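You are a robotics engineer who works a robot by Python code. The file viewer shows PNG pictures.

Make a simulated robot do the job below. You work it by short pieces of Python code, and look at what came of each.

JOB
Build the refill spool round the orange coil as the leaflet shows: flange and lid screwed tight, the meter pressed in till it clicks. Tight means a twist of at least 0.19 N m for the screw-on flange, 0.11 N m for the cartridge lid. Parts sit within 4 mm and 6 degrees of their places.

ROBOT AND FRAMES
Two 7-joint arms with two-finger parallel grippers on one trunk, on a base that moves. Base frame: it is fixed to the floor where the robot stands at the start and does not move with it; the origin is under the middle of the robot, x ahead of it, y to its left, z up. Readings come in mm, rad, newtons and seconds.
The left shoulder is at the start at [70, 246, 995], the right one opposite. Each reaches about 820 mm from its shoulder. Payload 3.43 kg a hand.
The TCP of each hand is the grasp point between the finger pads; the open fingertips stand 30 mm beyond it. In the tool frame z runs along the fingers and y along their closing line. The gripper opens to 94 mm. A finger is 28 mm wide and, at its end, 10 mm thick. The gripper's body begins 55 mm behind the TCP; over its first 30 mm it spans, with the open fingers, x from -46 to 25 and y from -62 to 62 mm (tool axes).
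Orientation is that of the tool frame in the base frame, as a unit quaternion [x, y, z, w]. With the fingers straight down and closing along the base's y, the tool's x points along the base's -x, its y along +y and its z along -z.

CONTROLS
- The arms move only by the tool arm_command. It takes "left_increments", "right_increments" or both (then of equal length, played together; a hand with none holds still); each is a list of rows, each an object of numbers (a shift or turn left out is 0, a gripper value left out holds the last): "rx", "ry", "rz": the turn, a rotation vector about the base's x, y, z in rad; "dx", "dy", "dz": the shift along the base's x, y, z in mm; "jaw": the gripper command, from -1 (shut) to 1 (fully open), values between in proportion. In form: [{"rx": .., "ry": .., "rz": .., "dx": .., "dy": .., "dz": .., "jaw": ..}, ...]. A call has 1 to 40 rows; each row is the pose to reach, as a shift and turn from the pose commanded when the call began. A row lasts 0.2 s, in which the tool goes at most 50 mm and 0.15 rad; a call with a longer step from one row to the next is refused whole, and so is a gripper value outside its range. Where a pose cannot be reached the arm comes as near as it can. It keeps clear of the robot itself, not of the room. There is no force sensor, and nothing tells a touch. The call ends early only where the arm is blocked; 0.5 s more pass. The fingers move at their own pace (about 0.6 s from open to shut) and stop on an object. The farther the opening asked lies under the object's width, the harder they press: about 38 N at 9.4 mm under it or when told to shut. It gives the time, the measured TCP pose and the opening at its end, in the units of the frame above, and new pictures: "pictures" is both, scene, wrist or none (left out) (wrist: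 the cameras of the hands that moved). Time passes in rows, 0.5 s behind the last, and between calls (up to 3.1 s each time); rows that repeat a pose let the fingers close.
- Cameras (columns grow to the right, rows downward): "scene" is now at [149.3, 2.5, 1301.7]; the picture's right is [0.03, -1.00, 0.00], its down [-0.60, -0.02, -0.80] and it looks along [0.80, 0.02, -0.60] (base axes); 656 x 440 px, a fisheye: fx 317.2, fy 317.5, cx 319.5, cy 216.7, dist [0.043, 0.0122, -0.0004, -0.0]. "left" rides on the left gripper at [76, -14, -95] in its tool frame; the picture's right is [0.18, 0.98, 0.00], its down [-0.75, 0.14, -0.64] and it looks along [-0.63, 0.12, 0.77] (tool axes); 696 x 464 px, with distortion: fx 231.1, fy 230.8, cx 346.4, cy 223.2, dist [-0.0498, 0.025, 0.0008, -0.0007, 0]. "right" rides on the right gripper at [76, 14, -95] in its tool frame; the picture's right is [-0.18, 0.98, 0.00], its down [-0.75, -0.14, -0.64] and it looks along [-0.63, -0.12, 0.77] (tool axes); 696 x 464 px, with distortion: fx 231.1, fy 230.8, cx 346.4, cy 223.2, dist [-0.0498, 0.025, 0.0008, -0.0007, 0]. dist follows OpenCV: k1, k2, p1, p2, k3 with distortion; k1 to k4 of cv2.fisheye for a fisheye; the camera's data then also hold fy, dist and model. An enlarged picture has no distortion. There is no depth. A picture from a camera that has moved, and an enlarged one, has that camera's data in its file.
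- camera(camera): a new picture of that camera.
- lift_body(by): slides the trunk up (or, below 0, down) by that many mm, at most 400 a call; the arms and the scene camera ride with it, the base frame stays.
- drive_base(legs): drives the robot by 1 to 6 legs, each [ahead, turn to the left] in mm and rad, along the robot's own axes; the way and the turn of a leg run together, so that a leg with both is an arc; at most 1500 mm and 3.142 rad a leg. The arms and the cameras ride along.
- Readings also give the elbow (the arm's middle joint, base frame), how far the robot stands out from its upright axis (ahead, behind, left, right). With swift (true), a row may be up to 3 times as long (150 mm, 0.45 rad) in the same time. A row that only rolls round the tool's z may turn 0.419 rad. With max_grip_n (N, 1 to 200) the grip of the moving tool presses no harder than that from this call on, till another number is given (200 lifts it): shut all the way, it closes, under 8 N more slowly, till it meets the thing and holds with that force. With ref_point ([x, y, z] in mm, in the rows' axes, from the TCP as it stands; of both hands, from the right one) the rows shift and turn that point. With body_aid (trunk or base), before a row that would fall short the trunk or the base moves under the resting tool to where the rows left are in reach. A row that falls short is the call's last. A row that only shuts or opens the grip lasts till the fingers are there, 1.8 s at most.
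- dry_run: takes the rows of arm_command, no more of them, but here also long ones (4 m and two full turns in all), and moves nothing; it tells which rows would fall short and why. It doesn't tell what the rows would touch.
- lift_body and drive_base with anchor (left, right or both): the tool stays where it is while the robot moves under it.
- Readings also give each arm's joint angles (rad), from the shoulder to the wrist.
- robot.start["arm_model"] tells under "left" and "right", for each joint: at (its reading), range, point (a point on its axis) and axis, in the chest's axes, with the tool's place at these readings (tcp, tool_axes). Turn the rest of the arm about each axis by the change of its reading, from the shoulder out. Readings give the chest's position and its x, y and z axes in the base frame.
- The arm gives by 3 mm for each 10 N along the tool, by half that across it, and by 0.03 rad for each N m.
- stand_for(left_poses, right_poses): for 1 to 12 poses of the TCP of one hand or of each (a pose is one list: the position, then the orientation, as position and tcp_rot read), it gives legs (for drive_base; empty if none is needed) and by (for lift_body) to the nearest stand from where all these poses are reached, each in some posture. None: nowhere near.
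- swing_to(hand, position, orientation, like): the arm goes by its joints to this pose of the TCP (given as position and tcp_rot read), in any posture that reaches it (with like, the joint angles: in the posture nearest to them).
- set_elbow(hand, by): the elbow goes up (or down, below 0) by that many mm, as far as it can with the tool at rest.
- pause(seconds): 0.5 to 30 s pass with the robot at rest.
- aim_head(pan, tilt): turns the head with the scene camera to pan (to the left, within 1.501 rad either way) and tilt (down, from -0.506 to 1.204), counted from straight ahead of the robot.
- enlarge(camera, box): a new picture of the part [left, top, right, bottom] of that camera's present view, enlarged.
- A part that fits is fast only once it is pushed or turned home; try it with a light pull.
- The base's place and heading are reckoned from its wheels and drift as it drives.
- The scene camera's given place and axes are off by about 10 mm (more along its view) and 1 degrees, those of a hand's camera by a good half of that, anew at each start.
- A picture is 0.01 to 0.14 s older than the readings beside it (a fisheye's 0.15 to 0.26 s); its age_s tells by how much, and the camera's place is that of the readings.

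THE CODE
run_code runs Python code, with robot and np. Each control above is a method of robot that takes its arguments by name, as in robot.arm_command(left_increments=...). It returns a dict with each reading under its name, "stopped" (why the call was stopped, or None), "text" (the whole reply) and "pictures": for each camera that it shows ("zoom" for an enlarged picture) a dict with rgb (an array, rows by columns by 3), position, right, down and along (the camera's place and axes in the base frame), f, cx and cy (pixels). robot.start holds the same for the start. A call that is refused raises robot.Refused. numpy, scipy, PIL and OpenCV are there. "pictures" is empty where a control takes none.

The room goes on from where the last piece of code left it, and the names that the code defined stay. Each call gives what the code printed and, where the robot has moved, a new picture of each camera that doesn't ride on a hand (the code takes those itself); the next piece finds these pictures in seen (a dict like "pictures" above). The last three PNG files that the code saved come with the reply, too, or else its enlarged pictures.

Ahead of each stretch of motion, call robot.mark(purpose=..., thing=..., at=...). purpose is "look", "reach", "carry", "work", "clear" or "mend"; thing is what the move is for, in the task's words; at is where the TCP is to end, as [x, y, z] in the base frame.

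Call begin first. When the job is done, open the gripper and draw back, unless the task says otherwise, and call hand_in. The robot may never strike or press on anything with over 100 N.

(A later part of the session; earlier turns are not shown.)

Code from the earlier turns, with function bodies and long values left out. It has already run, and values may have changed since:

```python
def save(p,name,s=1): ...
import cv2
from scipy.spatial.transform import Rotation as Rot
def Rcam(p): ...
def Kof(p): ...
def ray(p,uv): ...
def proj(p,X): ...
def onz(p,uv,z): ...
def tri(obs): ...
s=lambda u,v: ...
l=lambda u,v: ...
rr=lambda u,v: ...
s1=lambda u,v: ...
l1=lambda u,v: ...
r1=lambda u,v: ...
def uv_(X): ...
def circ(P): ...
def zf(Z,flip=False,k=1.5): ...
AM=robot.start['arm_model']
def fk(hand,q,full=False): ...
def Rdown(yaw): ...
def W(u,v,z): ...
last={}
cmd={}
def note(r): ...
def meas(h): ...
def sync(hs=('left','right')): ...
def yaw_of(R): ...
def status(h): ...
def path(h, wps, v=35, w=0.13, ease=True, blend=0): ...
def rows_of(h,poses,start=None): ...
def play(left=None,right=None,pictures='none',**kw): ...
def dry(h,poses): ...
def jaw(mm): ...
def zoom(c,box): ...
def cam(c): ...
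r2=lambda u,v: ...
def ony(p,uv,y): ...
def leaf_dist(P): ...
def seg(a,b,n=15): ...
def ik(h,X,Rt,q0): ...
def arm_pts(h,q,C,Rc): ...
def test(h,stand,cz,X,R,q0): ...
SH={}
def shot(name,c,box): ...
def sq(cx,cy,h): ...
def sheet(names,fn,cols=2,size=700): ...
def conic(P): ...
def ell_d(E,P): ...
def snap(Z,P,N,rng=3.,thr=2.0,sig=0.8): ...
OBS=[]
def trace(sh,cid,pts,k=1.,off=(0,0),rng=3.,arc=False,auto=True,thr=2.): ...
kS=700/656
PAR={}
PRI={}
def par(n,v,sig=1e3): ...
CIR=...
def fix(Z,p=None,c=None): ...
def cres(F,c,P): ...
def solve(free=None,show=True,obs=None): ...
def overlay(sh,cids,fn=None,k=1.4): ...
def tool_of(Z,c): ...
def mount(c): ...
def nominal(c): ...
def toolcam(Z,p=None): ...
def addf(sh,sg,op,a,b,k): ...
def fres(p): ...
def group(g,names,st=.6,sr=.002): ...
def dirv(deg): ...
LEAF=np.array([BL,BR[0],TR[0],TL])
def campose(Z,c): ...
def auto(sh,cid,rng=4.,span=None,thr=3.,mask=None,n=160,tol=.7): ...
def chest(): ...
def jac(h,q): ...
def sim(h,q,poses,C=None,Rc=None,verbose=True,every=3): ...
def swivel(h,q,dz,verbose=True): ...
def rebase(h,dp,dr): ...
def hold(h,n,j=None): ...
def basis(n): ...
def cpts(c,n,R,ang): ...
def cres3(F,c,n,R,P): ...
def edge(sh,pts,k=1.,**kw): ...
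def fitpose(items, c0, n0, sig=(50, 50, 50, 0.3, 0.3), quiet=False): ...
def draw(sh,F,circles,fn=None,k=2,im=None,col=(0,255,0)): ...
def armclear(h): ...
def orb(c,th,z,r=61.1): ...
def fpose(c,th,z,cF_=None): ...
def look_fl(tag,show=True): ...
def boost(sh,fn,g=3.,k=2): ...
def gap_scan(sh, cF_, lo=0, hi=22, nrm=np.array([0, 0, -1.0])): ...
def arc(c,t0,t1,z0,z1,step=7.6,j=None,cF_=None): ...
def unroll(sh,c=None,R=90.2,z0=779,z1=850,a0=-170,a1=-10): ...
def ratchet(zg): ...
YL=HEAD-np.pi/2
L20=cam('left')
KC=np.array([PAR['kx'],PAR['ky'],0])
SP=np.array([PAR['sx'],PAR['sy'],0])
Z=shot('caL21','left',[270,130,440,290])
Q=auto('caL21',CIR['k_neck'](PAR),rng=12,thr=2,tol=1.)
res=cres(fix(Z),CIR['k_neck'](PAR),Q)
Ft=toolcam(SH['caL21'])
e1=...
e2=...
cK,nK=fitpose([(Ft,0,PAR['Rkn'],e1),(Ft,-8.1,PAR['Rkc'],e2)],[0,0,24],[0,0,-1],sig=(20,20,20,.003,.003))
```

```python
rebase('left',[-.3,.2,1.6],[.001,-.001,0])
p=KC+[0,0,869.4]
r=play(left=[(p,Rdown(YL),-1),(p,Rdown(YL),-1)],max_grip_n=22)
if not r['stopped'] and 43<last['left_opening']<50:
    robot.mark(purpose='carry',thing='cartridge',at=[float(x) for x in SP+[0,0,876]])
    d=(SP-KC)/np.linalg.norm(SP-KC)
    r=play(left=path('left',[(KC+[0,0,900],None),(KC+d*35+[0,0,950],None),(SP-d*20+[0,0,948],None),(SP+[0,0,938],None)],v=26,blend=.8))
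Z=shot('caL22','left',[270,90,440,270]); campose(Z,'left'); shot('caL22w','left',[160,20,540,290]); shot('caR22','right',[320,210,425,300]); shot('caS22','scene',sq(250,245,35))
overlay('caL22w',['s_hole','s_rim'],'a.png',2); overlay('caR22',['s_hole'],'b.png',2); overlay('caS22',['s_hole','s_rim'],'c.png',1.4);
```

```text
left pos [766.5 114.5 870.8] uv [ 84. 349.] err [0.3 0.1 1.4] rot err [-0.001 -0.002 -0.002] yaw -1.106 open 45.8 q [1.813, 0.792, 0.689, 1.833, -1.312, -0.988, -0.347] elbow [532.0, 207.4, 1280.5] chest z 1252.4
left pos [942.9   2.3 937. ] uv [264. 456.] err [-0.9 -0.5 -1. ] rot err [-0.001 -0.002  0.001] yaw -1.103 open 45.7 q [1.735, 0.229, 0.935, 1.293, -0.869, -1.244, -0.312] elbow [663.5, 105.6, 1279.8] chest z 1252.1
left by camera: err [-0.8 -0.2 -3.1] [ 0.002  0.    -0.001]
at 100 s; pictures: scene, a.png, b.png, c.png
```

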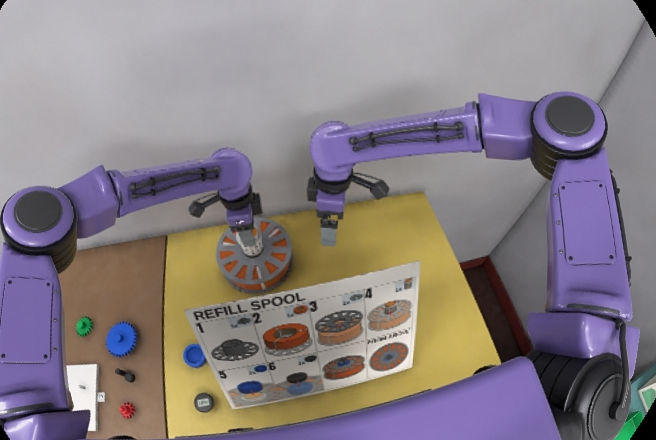

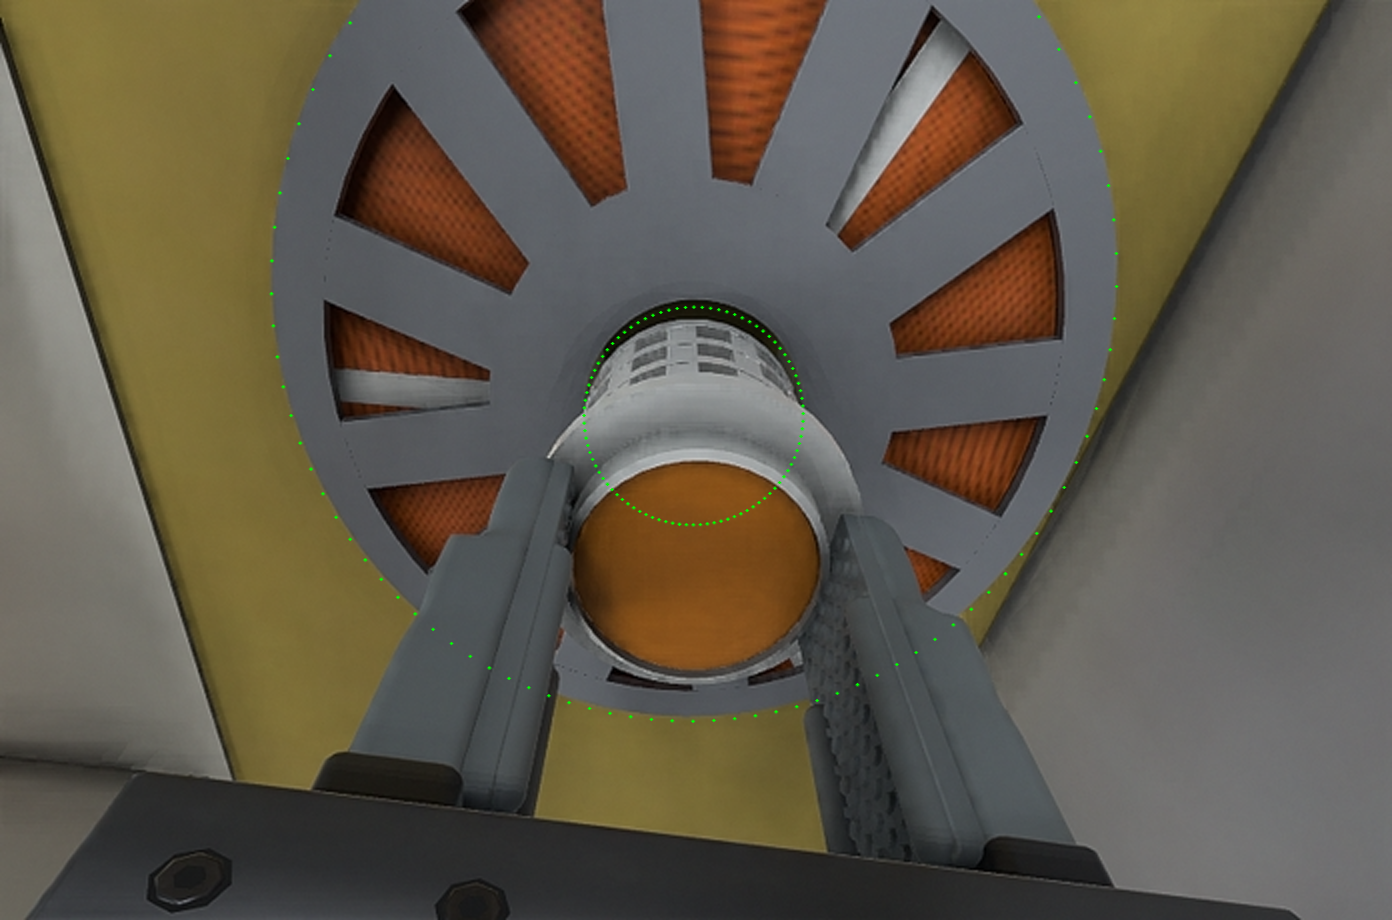

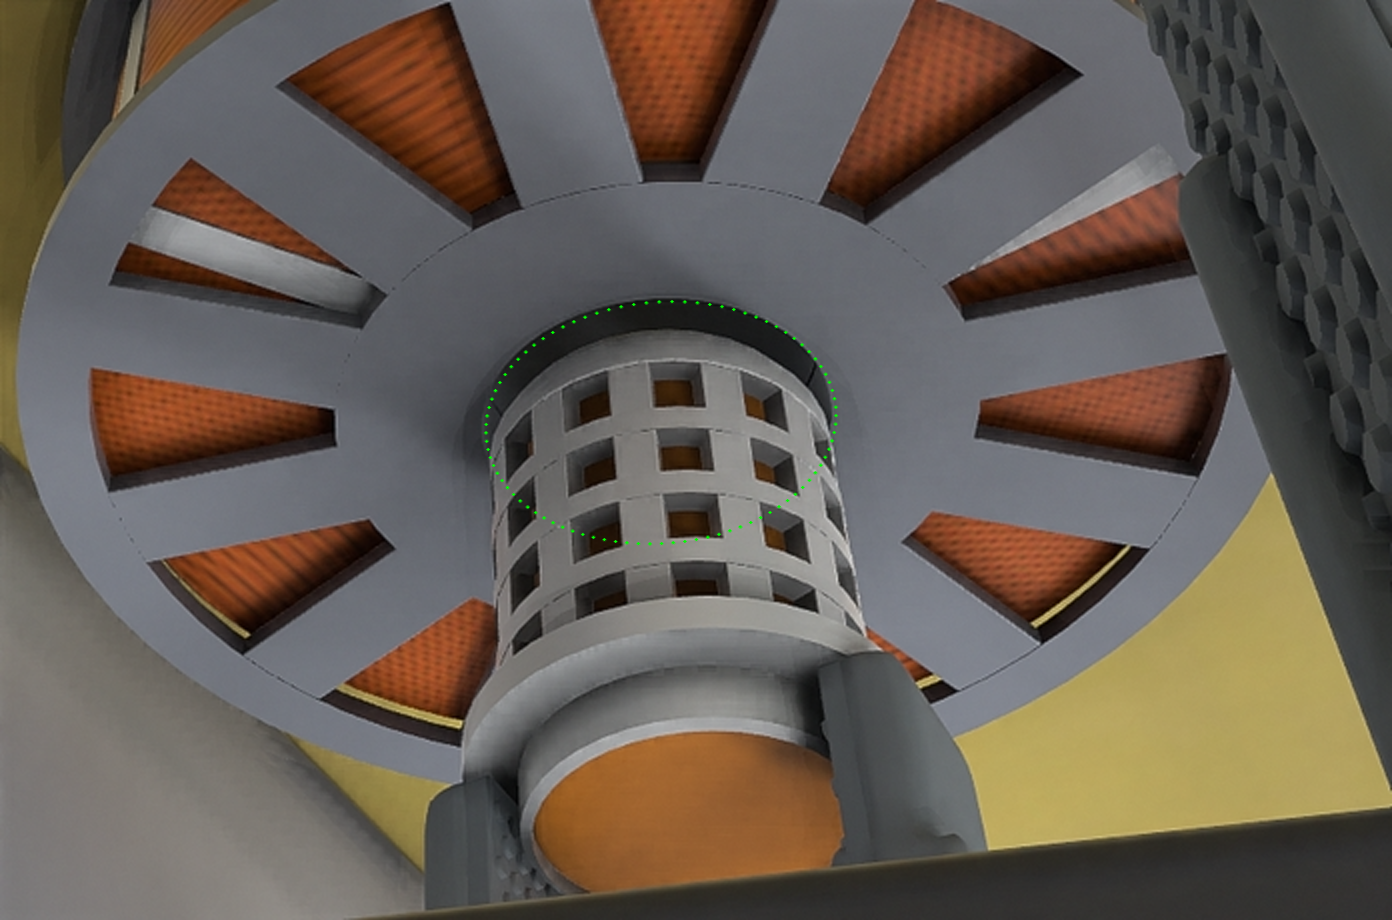

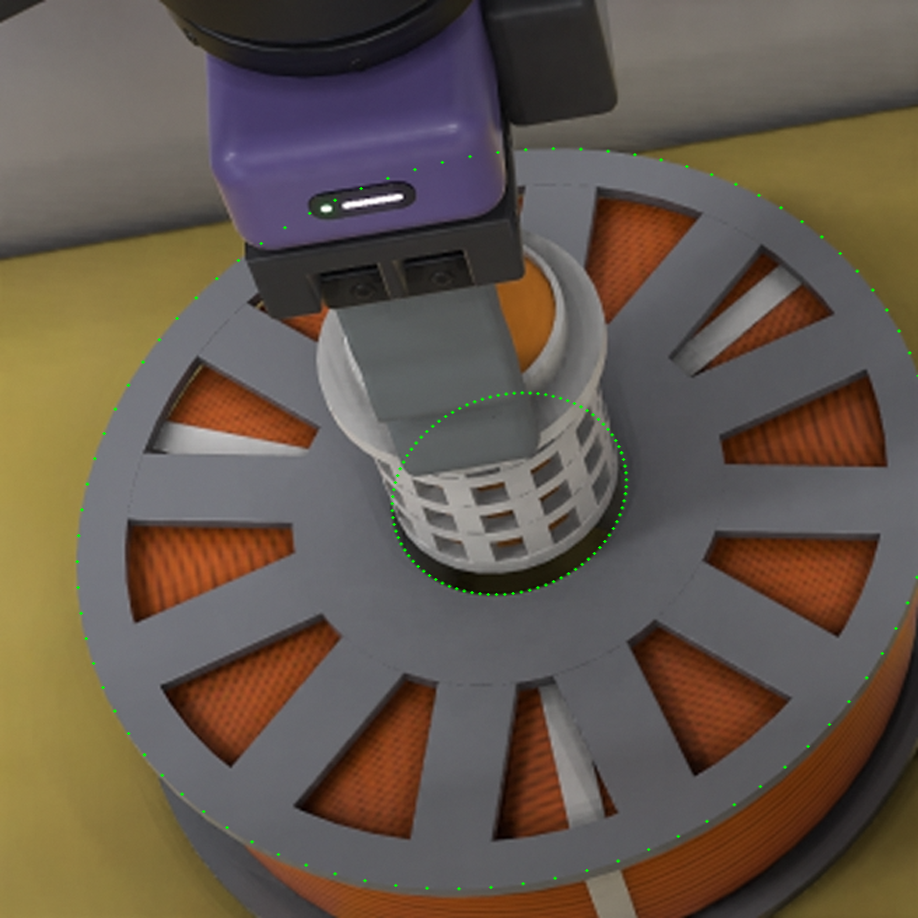

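```python
Fw=toolcam(SH['caL22w']); Ft=toolcam(SH['caL22'])
a1=edge('caL22w',[(355,5),(300,115),(272,280),(295,440),(350,545),(415,610)],2,arc=True,rng=2.5)
a2=edge('caL22w',[(1035,5),(1090,115),(1116,270),(1097,420),(1040,535),(965,612)],2,arc=True,rng=2.5)
a3=edge('caL22w',[(565,698),(620,711),(690,717),(750,713),(800,704)],2,auto=False)
a4=edge('caL22w',[(592,370),(612,335),(650,308),(695,299),(740,308),(778,336),(798,372)],2,arc=True,rng=2)
t,Rt=tool_of(SH['caL22'],'left'); c0=Rt.T@(SP+[0,0,PAR['zt']+PAR['Hs']]-t); print(c0)
cs,ns=fitpose([(Fw,0,99,np.r_[a1,a2,a3]),(Fw,0,27.1,a4)],c0,[0,0,-1],sig=(20,20,20,.004,.004))
draw('caL22',Ft,[(cK,nK,23.6),(cK-8.1*nK,nK,31.1),(cK-67.5*nK,nK,25.2),(cs,ns,27.1)],'a.png');
```

```text
[-0.342  0.692 94.968]
112 rms 0.31; 80 rms 0.12; 
centre [ 0.9   0.45 95.94] normal [ 0.004 -0.002 -1.   ] sd [0.065 0.083 0.156 0.003 0.002]
at 100 s; pictures: a.png
```

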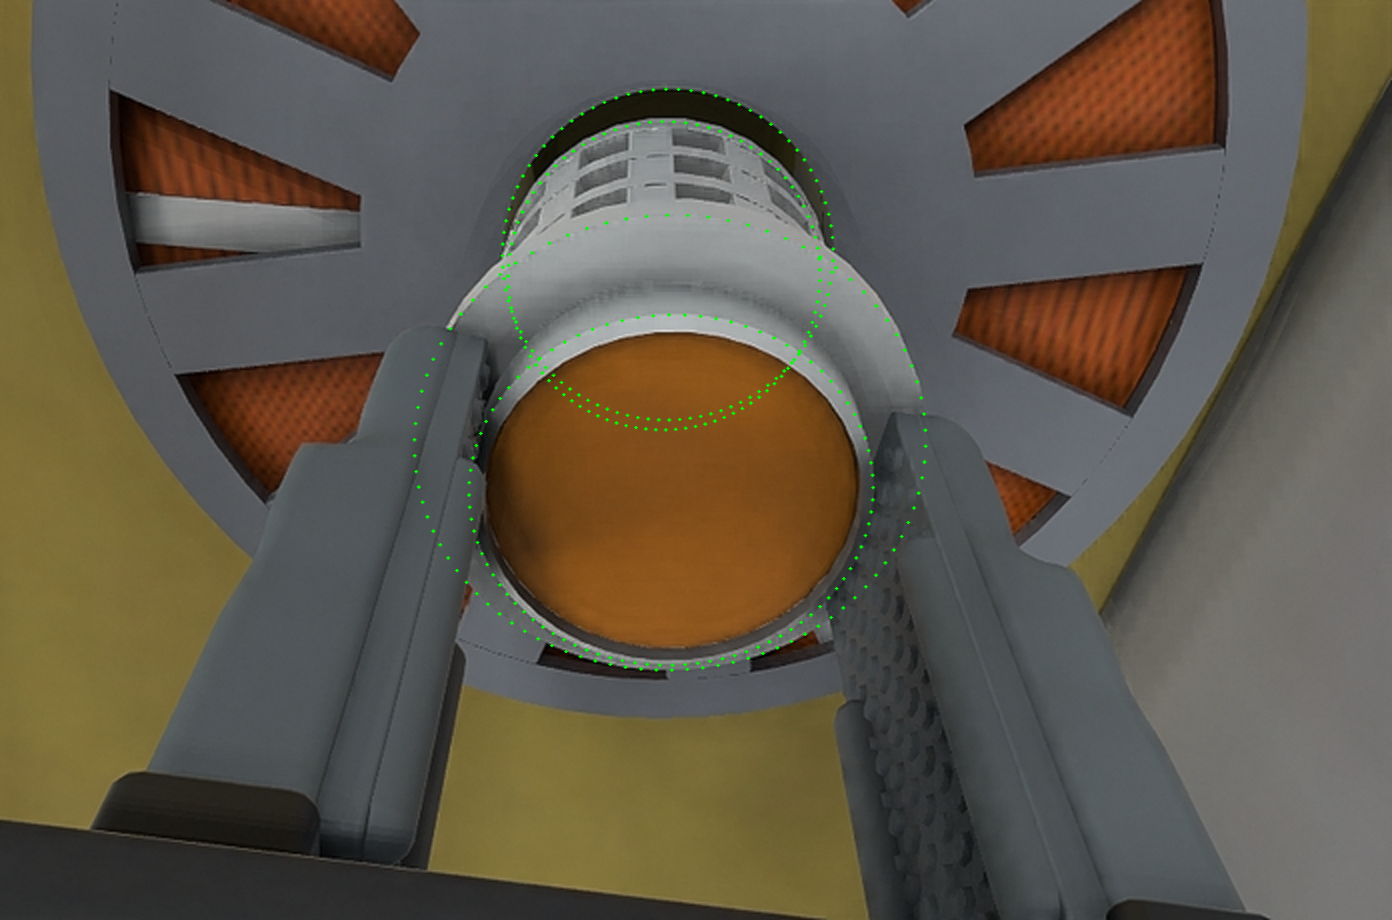

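```python
p,R=cmd['left']; p=p+R.apply([1.0,.4,0])
ps=[(p+[0,0,-d],R,None) for d in (1.5,5,10,18,28,38,47,54,58,60.5,62)]
r=play(left=ps)
Z=shot('caL23','left',[270,90,440,270]); campose(Z,'left'); shot('caL23w','left',[100,20,600,330]); shot('caR23','right',[320,210,425,300])
overlay('caL23w',['s_hole','s_rim'],'a.png',2); overlay('caR23',['s_hole',(PAR['sx'],PAR['sy'],839.9,31.1),(PAR['sx'],PAR['sy'],844.4,31.1)],'b.png',2);
```

```text
left pos [944.3   3.2 876.8] uv [264. 457.] err [ 0.6 -0.7  0.8] rot err [-0.001 -0.002  0.001] yaw -1.103 open 45.7 q [1.611, 0.169, 0.89, 1.173, -0.916, -1.147, -0.379] elbow [674.8, 92.6, 1242.9] chest z 1251.9
left by camera: err [-0.3  0.1  0.2] [ 0.003  0.001 -0.001]
at 103 s; pictures: scene, a.png, b.png
```

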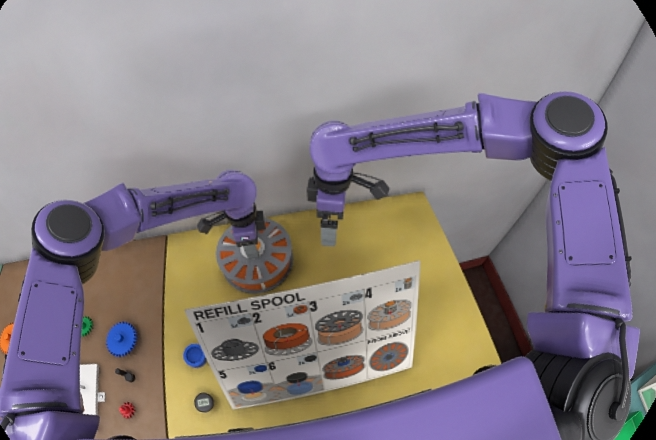

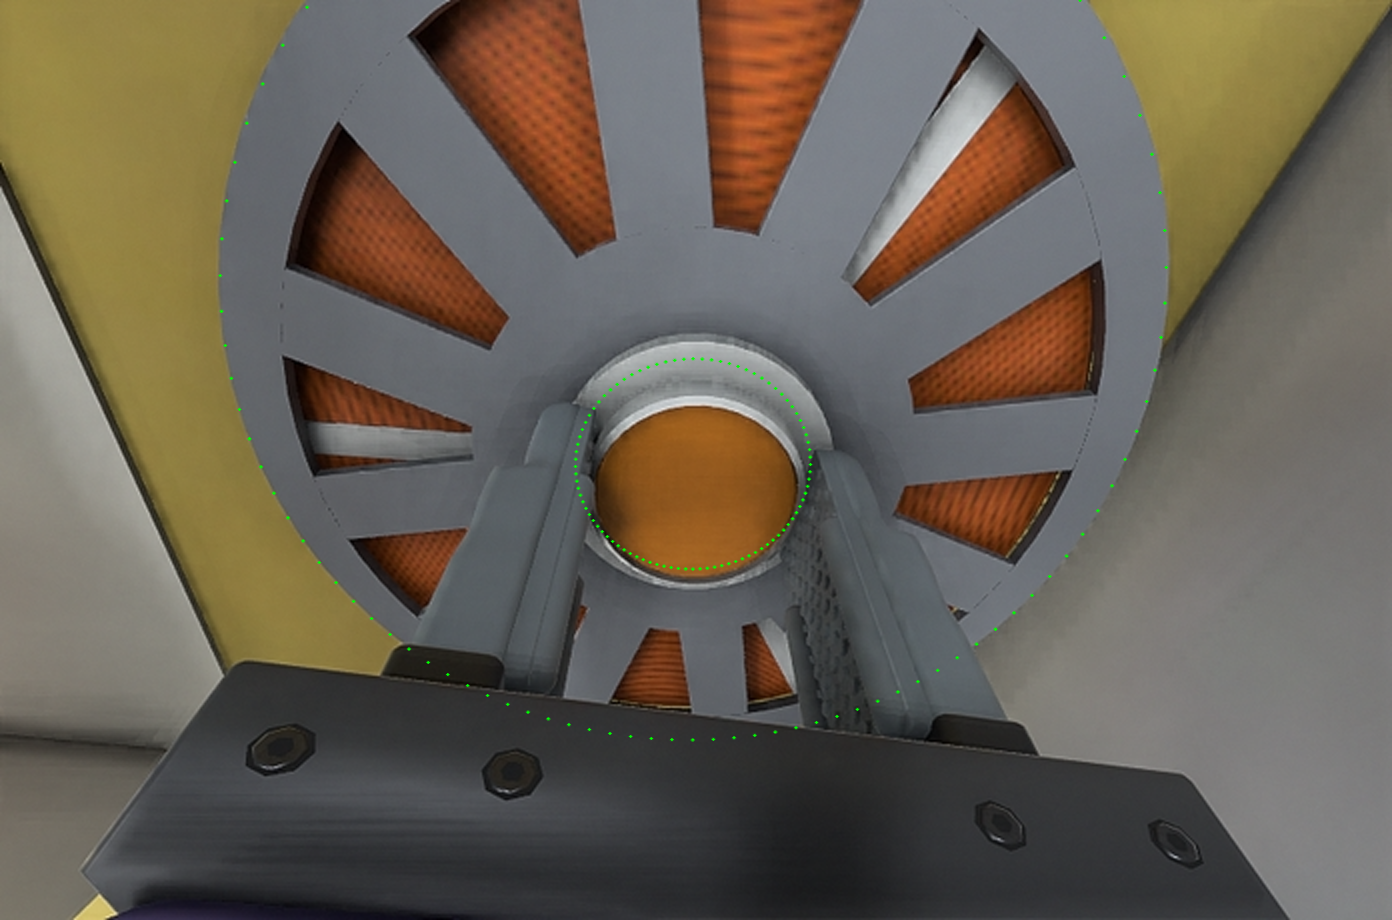

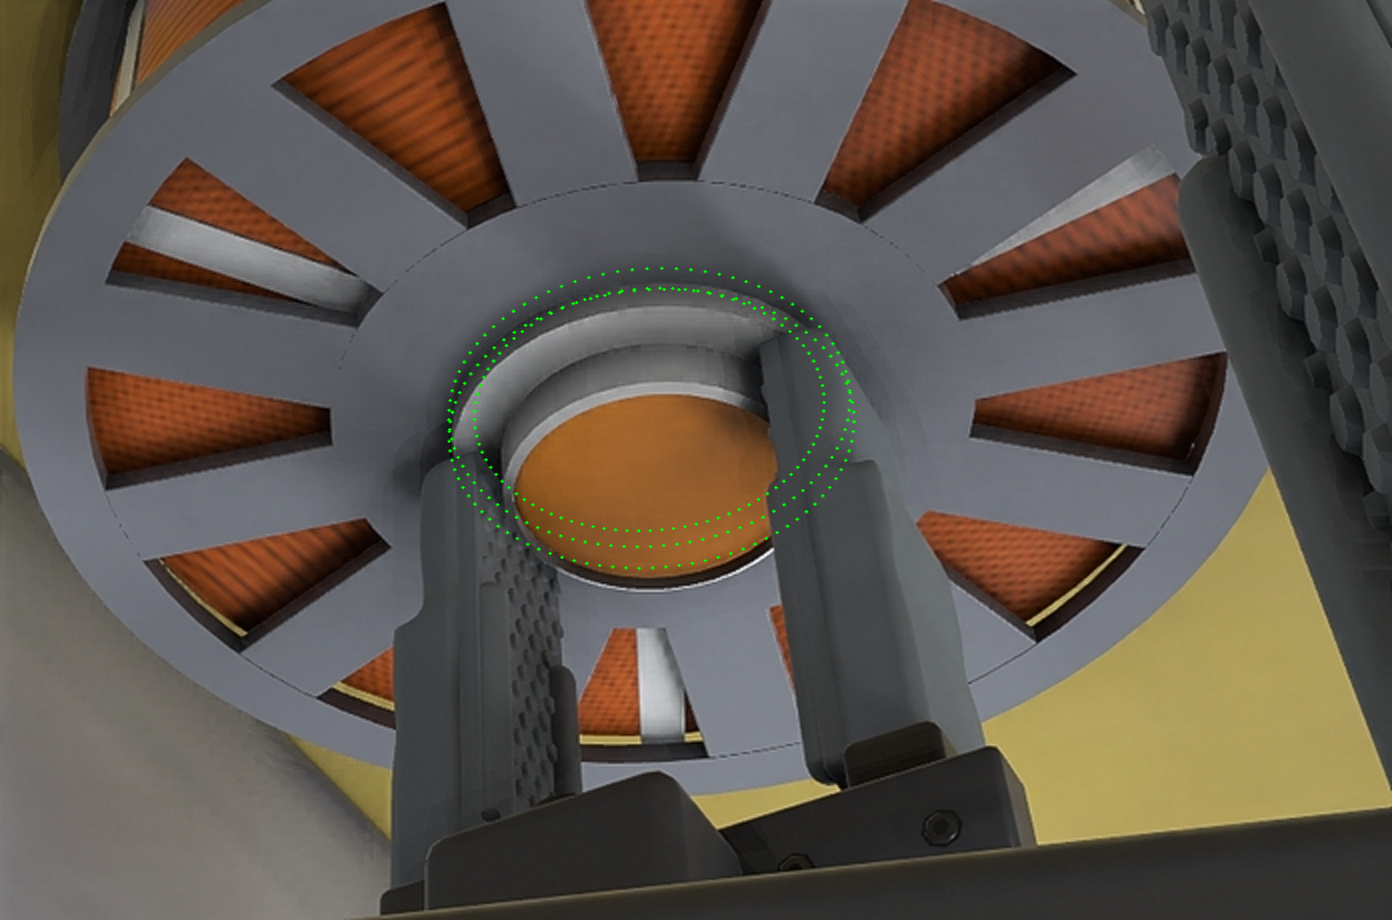

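```python
Fw=toolcam(SH['caL23w']); Ft=toolcam(SH['caL23'])
a1=edge('caL23w',[(305,5),(245,125),(219,280),(240,420),(300,540),(400,640)],2,arc=True,rng=2.5)
a2=edge('caL23w',[(1085,5),(1145,125),(1168,280),(1148,410),(1085,540),(985,640)],2,arc=True,rng=2.5)
cs,ns=fitpose([(Fw,0,99,np.r_[a1,a2])],[0,0,36],[0,0,-1],sig=(20,20,20,.004,.004))
draw('caL23',Ft,[(cK,nK,23.6),(cK-8.1*nK,nK,31.1),(cK-12.6*nK,nK,31.1)],'a.png')
# right camera, relative
FR=fix(SH['caR23'])
b1=edge('caR23',[(220,3),(100,130),(30,270),(14,380),(40,520),(130,635),(270,725),(385,770)],2,arc=True,rng=2.5)
b2=edge('caR23',[(1265,475),(1210,570),(1120,645),(985,720)],2,auto=False)
b3=edge('caR23',[(690,792),(750,790),(820,782)],2,auto=False)
b4=edge('caR23',[(503,475),(520,440),(570,403),(650,382),(720,385),(760,397)],2,arc=True,rng=2)
b5=edge('caR23',[(560,570),(600,586),(650,591),(720,578),(770,551)],2,auto=False)
c1,n1=fitpose([(FR,0,99,np.r_[b1,b2,b3])],SP+[0,0,839.9],[0,0,1],sig=(5,5,5,.003,.003))
c2,n2=fitpose([(FR,0,23.6,np.r_[b4,b5])],c1+[0,0,12.6],[0,0,1],sig=(.3,.3,5,.003,.003)); print(c2-c1)
```

```text
139 rms 0.17; 
centre [-0.77 -0.34 36.1 ] normal [ 0.    -0.001 -1.   ] sd [0.187 0.152 0.136 0.004 0.003]
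78 rms 0.78; 
centre [942.84   1.1  842.2 ] normal [-0.003 -0.007  1.   ] sd [0.199 0.631 0.475 0.003 0.002]
78 rms 0.52; 
centre [943.46   1.35 857.06] normal [0.    0.004 1.   ] sd [0.096 0.293 0.291 0.003 0.003]
[ 0.616  0.254 14.861]
at 103 s; pictures: a.png
```

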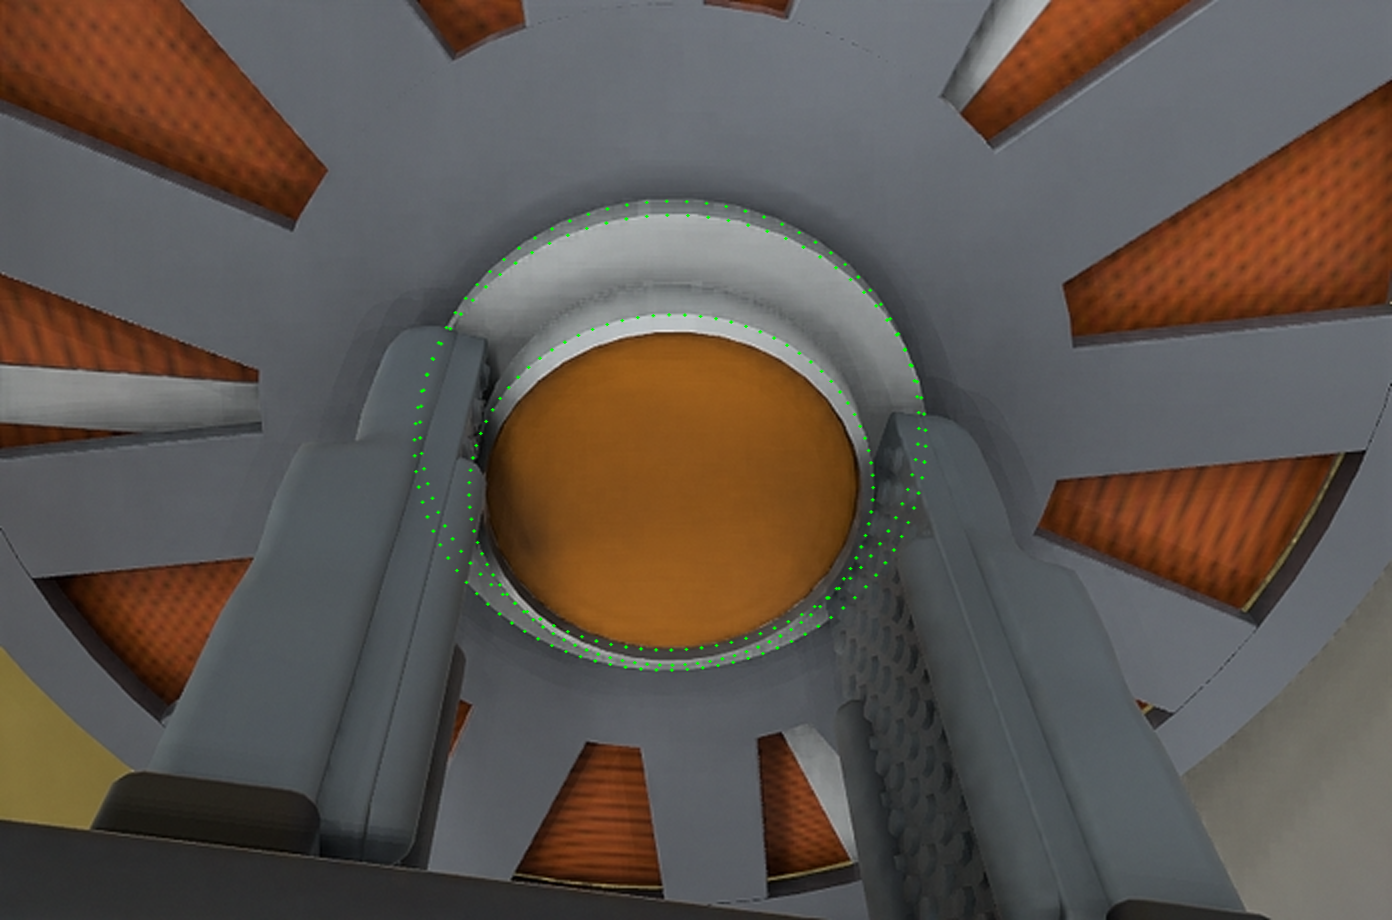

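```python
Z=shot('handS','scene',[175,160,285,270]); F=fix(Z); t,R=meas('left'); 
im=cv2.resize(Z['rgb'],None,fx=2,fy=2,interpolation=cv2.INTER_CUBIC).copy()
for z in (-55,-85,-115,-145,-190):
    for x in (-40,-50,-60,-70):
        u,v=proj(F,t+R.apply([x,0,z]))*2; cv2.circle(im,(int(u),int(v)),3,(0,255,0),-1)
    cv2.putText(im,str(z),(int(u)+8,int(v)),0,.6,(0,255,0),2)
save(im,'a.png')
Z2_=shot('handS2','scene',[295,115,395,255]); F=fix(Z2_); t,R=meas('right')
im=cv2.resize(Z2_['rgb'],None,fx=2,fy=2,interpolation=cv2.INTER_CUBIC).copy()
for z in (-55,-85,-115,-145,-190):
    for x in (-40,-50,-60,-70):
        u,v=proj(F,t+R.apply([x,0,z]))*2; cv2.circle(im,(int(u),int(v)),3,(0,255,0),-1)
    cv2.putText(im,str(z),(int(u)-55,int(v)),0,.6,(0,255,0),2)
save(im,'b.png')
```

```text
at 103 s; pictures: a.png, b.png
```

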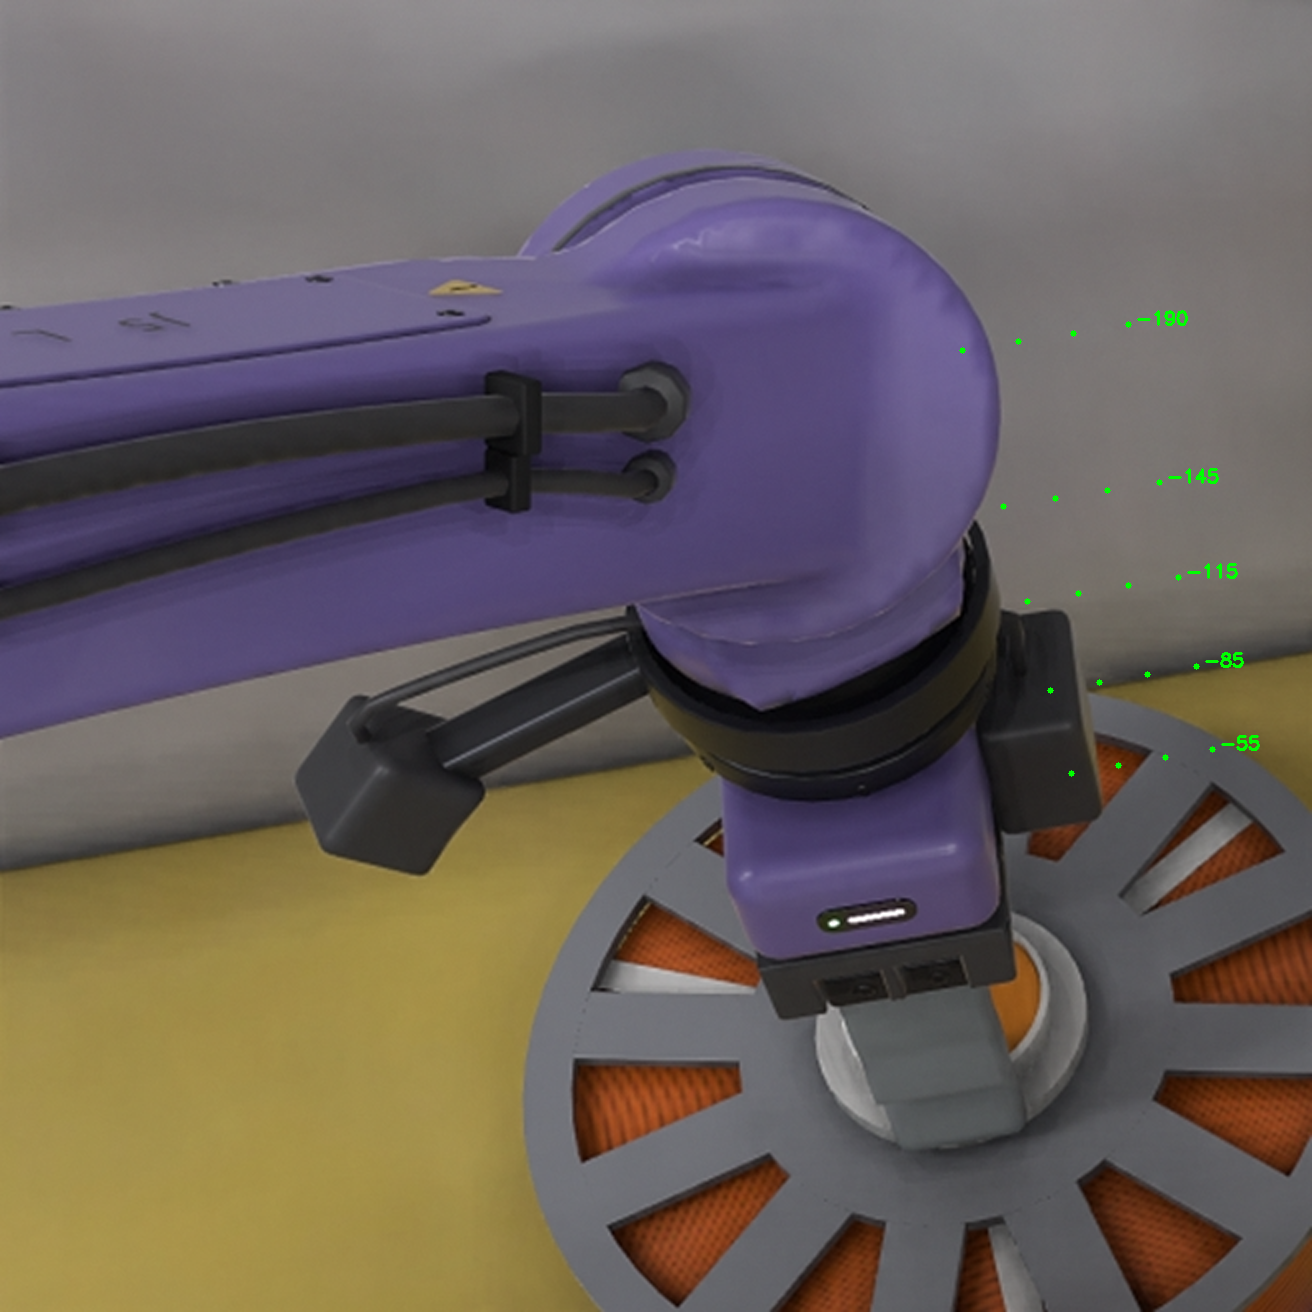

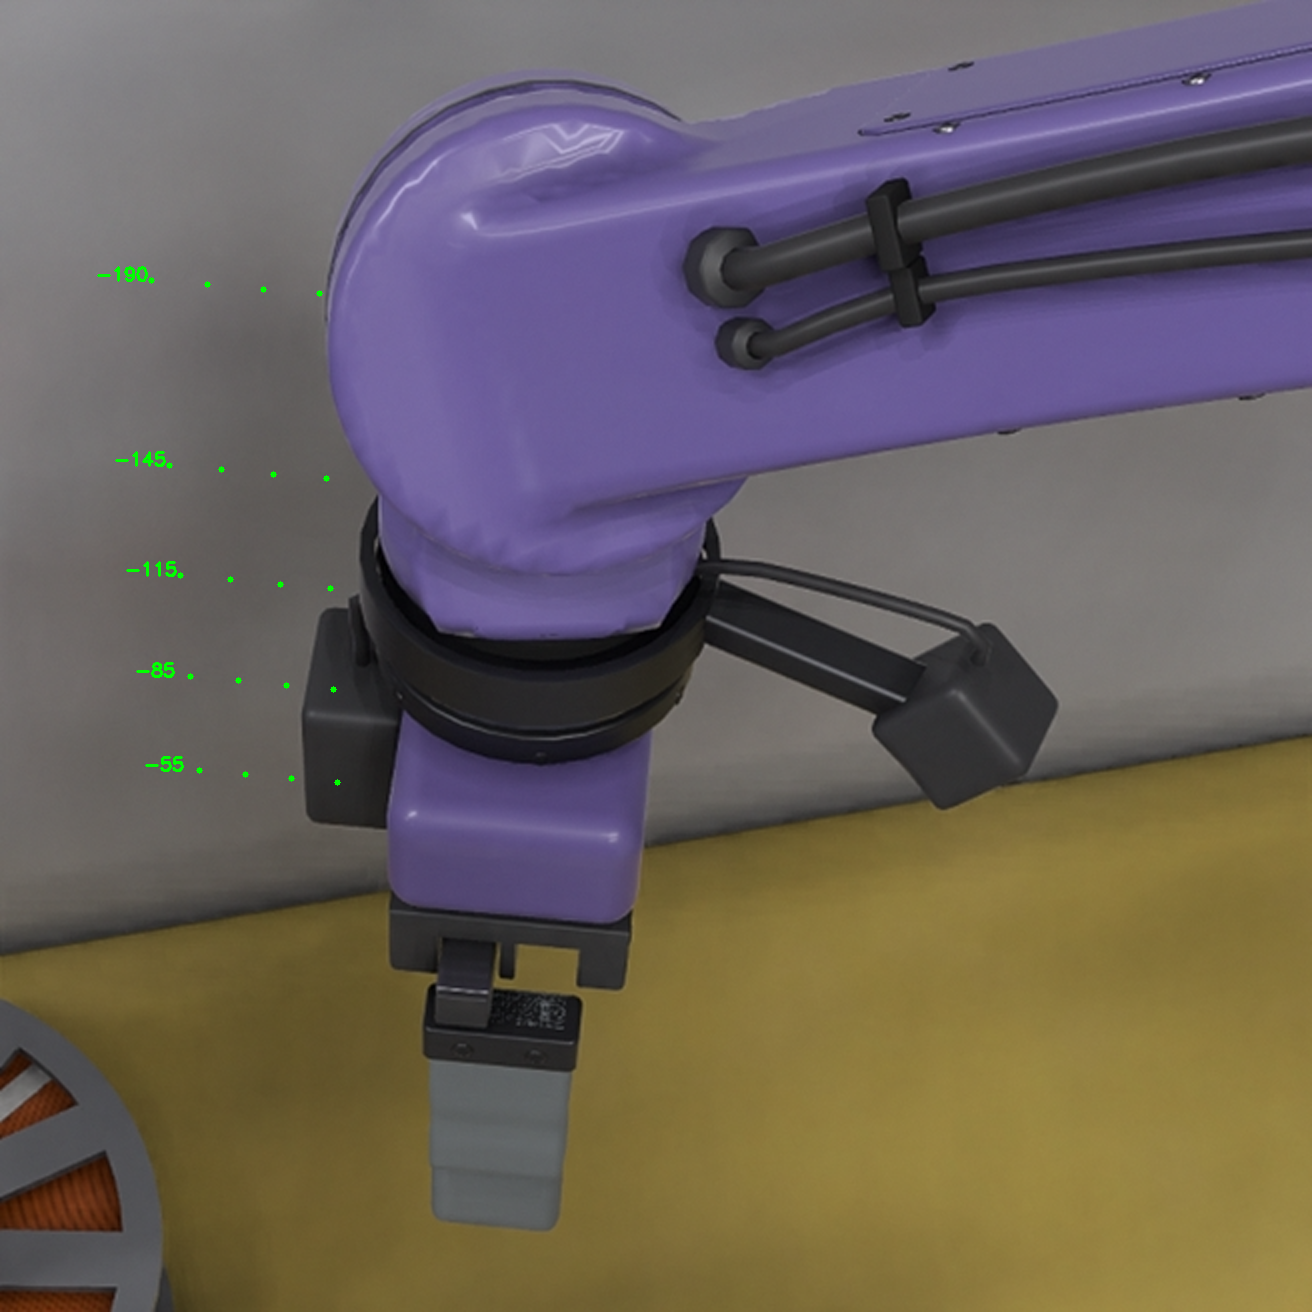

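```python
fl20=fix(dict(L20,cam='left',grp='gL20'))
BL=tri([(fix(SH['meS19']),(np.array([644,385])+.5)/kS-.5),(fl20,(np.array([131,231])+.5)/1.5-.5)]); print(BL,uv_(BL[0]))
# top-left corner: scene ray cut with the plane through the left camera and the leaflet's edge
n_=np.cross(ray(fl20,np.array([131,231])/1.5),ray(fl20,np.array([0,468])/1.5)); Fs=fix(SH['caS19']); d=ray(Fs,(np.array([299,441])+.5)/kS-.5)
TLc=Fs['position']+d*((fl20['position']-Fs['position'])@n_)/(d@n_); print(TLc,uv_(TLc))
LI=np.array([PAR['lx'],PAR['ly'],0]); ME=np.array([PAR['mx'],PAR['my'],0])
def wrist_clear(h,q):
    C,Rc=chest(); m=AM[h]; R=np.eye(3)
    for i in range(5): a=np.array(m['axis'][i]); R=R@Rot.from_rotvec(a/np.linalg.norm(a)*(q[i]-m['at'][i])).as_matrix()
    a=Rc@R@np.array(m['axis'][5]); X,Rt,P=fk(h,q,True); w=Rc@P[5]+C; X=Rc@X+C; Rt=Rc@Rt
    ang=np.linspace(0,6.28,24); pts_=[cpts(w+a*s_,a,41,ang) for s_ in (-46,-23,0,23,46)]
    box=np.array([[x,y,z] for x in(-47,25) for y in (-25,25) for z in(-55,-105)]+[[x,y,z] for x in(-26,26) for y in (-66,66) for z in(-50,-115)])@Rt.T+X
    return leaf_dist(np.vstack(pts_)).min().round(),leaf_dist(box).min().round()
LEAF[0]=BL[0]; LEAF[3]=TLc
p,R=cmd['left']
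ps=path('left',[(p+[0,0,26],None,jaw(72)),(W(150,400,903),None),(W(72,335,885),None),(W(74,250,850),None),(LI+[0,0,838],None)],v=34,blend=.8)
q=np.array(last['left_joint angles'])
for x in ps+[(LI+[0,0,814],R,None)]:
    q=sim('left',q,[x],verbose=False); print(uv_(x[0]),x[0][2].round(),q.round(2),wrist_clear('left',q))
```

```text
(array([562.6, -76.4, 782.6]), [0.0, 0.0]) [163.  81.]
[ 693.772   -6.186 1044.843] [160. 230.]
[263. 457.] 887.0 [ 1.63  0.18  0.89  1.19 -0.91 -1.16 -0.37] (np.float64(166.0), np.float64(164.0))
[253. 452.] 897.0 [ 1.67  0.22  0.89  1.26 -0.91 -1.16 -0.36] (np.float64(163.0), np.float64(157.0))
[229. 440.] 902.0 [ 1.72  0.31  0.86  1.38 -0.95 -1.13 -0.35] (np.float64(153.0), np.float64(144.0))
[200. 425.] 903.0 [ 1.76  0.4   0.83  1.49 -1.   -1.1  -0.35] (np.float64(139.0), np.float64(131.0))
[172. 411.] 903.0 [ 1.8   0.49  0.79  1.59 -1.04 -1.07 -0.35] (np.float64(126.0), np.float64(117.0))
[145. 394.] 901.0 [ 1.83  0.58  0.75  1.68 -1.1  -1.04 -0.35] (np.float64(111.0), np.float64(103.0))
[120. 375.] 896.0 [ 1.86  0.66  0.71  1.77 -1.16 -1.01 -0.35] (np.float64(95.0), np.float64(87.0))
[ 95. 354.] 890.0 [ 1.89  0.75  0.66  1.84 -1.24 -0.99 -0.35] (np.float64(84.0), np.float64(80.0))
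[ 77. 332.] 883.0 [ 1.91  0.82  0.6   1.92 -1.32 -0.97 -0.34] (np.float64(73.0), np.float64(78.0))
[ 73. 304.] 872.0 [ 1.92  0.86  0.55  2.   -1.42 -0.94 -0.27] (np.float64(56.0), np.float64(71.0))
[ 73. 274.] 860.0 [ 1.91  0.89  0.51  2.08 -1.55 -0.91 -0.18] (np.float64(43.0), np.float64(63.0))
[ 77. 245.] 849.0 [ 1.89  0.91  0.48  2.14 -1.68 -0.9  -0.07] (np.float64(40.0), np.float64(52.0))
[ 83. 226.] 841.0 [ 1.86  0.91  0.47  2.19 -1.77 -0.9   0.02] (np.float64(36.0), np.float64(39.0))
[ 86. 216.] 838.0 [ 1.84  0.91  0.46  2.21 -1.81 -0.9   0.06] (np.float64(33.0), np.float64(33.0))
[ 86. 216.] 814.0 [ 1.75  0.88  0.49  2.14 -1.87 -0.86  0.09] (np.float64(34.0), np.float64(40.0))
at 103 s; pictures: none, as the robot has not moved
```

```python
rebase('left',[-.2,-.3,-1.0],[.001,-.001,0])
p,R=cmd['left']; p1=p+[0,0,1.5]
k_=cmd['left']; cmd['left']=(p1,R)
ps=[(p1,R,jaw(62))]*2+path('left',[(p+[0,0,28],Rdown(YL),jaw(72)),(W(150,400,903),None),(W(72,335,885),None),(W(74,250,850),None),(LI+[0,0,838],None)],v=34,blend=.8); cmd['left']=k_
robot.mark(purpose='clear',thing='cartridge',at=[float(x) for x in p+[0,0,28]])
r=play(left=ps[:2])
robot.mark(purpose='reach',thing='cartridge lid',at=[float(x) for x in LI+[0,0,812.5]])
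r=play(left=ps[2:]); print(wrist_clear('left',np.array(last['left_joint angles'])))
Z=shot('liL24','left',[270,100,440,280]); campose(Z,'left'); overlay('liL24',['l_outp','l_inp','l_bot'],'a.png',2)
shot('caR24','right',[320,210,425,300]); shot('caS24','scene',sq(254,250,42)); save(SH['caR24'],'b.png',2); save(SH['caS24'],'c.png',1.5)
```

```text
left pos [943.9   4.6 876.4] uv [262. 458.] err [ 0.4  1.  -0.1] rot err [-0.002 -0.001  0.001] yaw -1.103 open 61.9 q [1.611, 0.169, 0.89, 1.175, -0.916, -1.145, -0.379] elbow [672.3, 92.1, 1242.8] chest z 1251.8
left pos [649.9  52.1 838.1] uv [ 88. 217.] err [ 1.3 -1.5  0.1] rot err [-0.002  0.001  0.001] yaw -1.103 open 72.0 q [1.799, 0.935, 0.504, 2.203, -1.82, -0.934, 0.068] elbow [491.9, 218.3, 1271.0] chest z 1255.4
(np.float64(32.0), np.float64(31.0))
left by camera: err [-0.6 -0.2 -0. ] [-0.001  0.002  0.001]
at 107 s; pictures: scene, a.png, b.png, c.png
```

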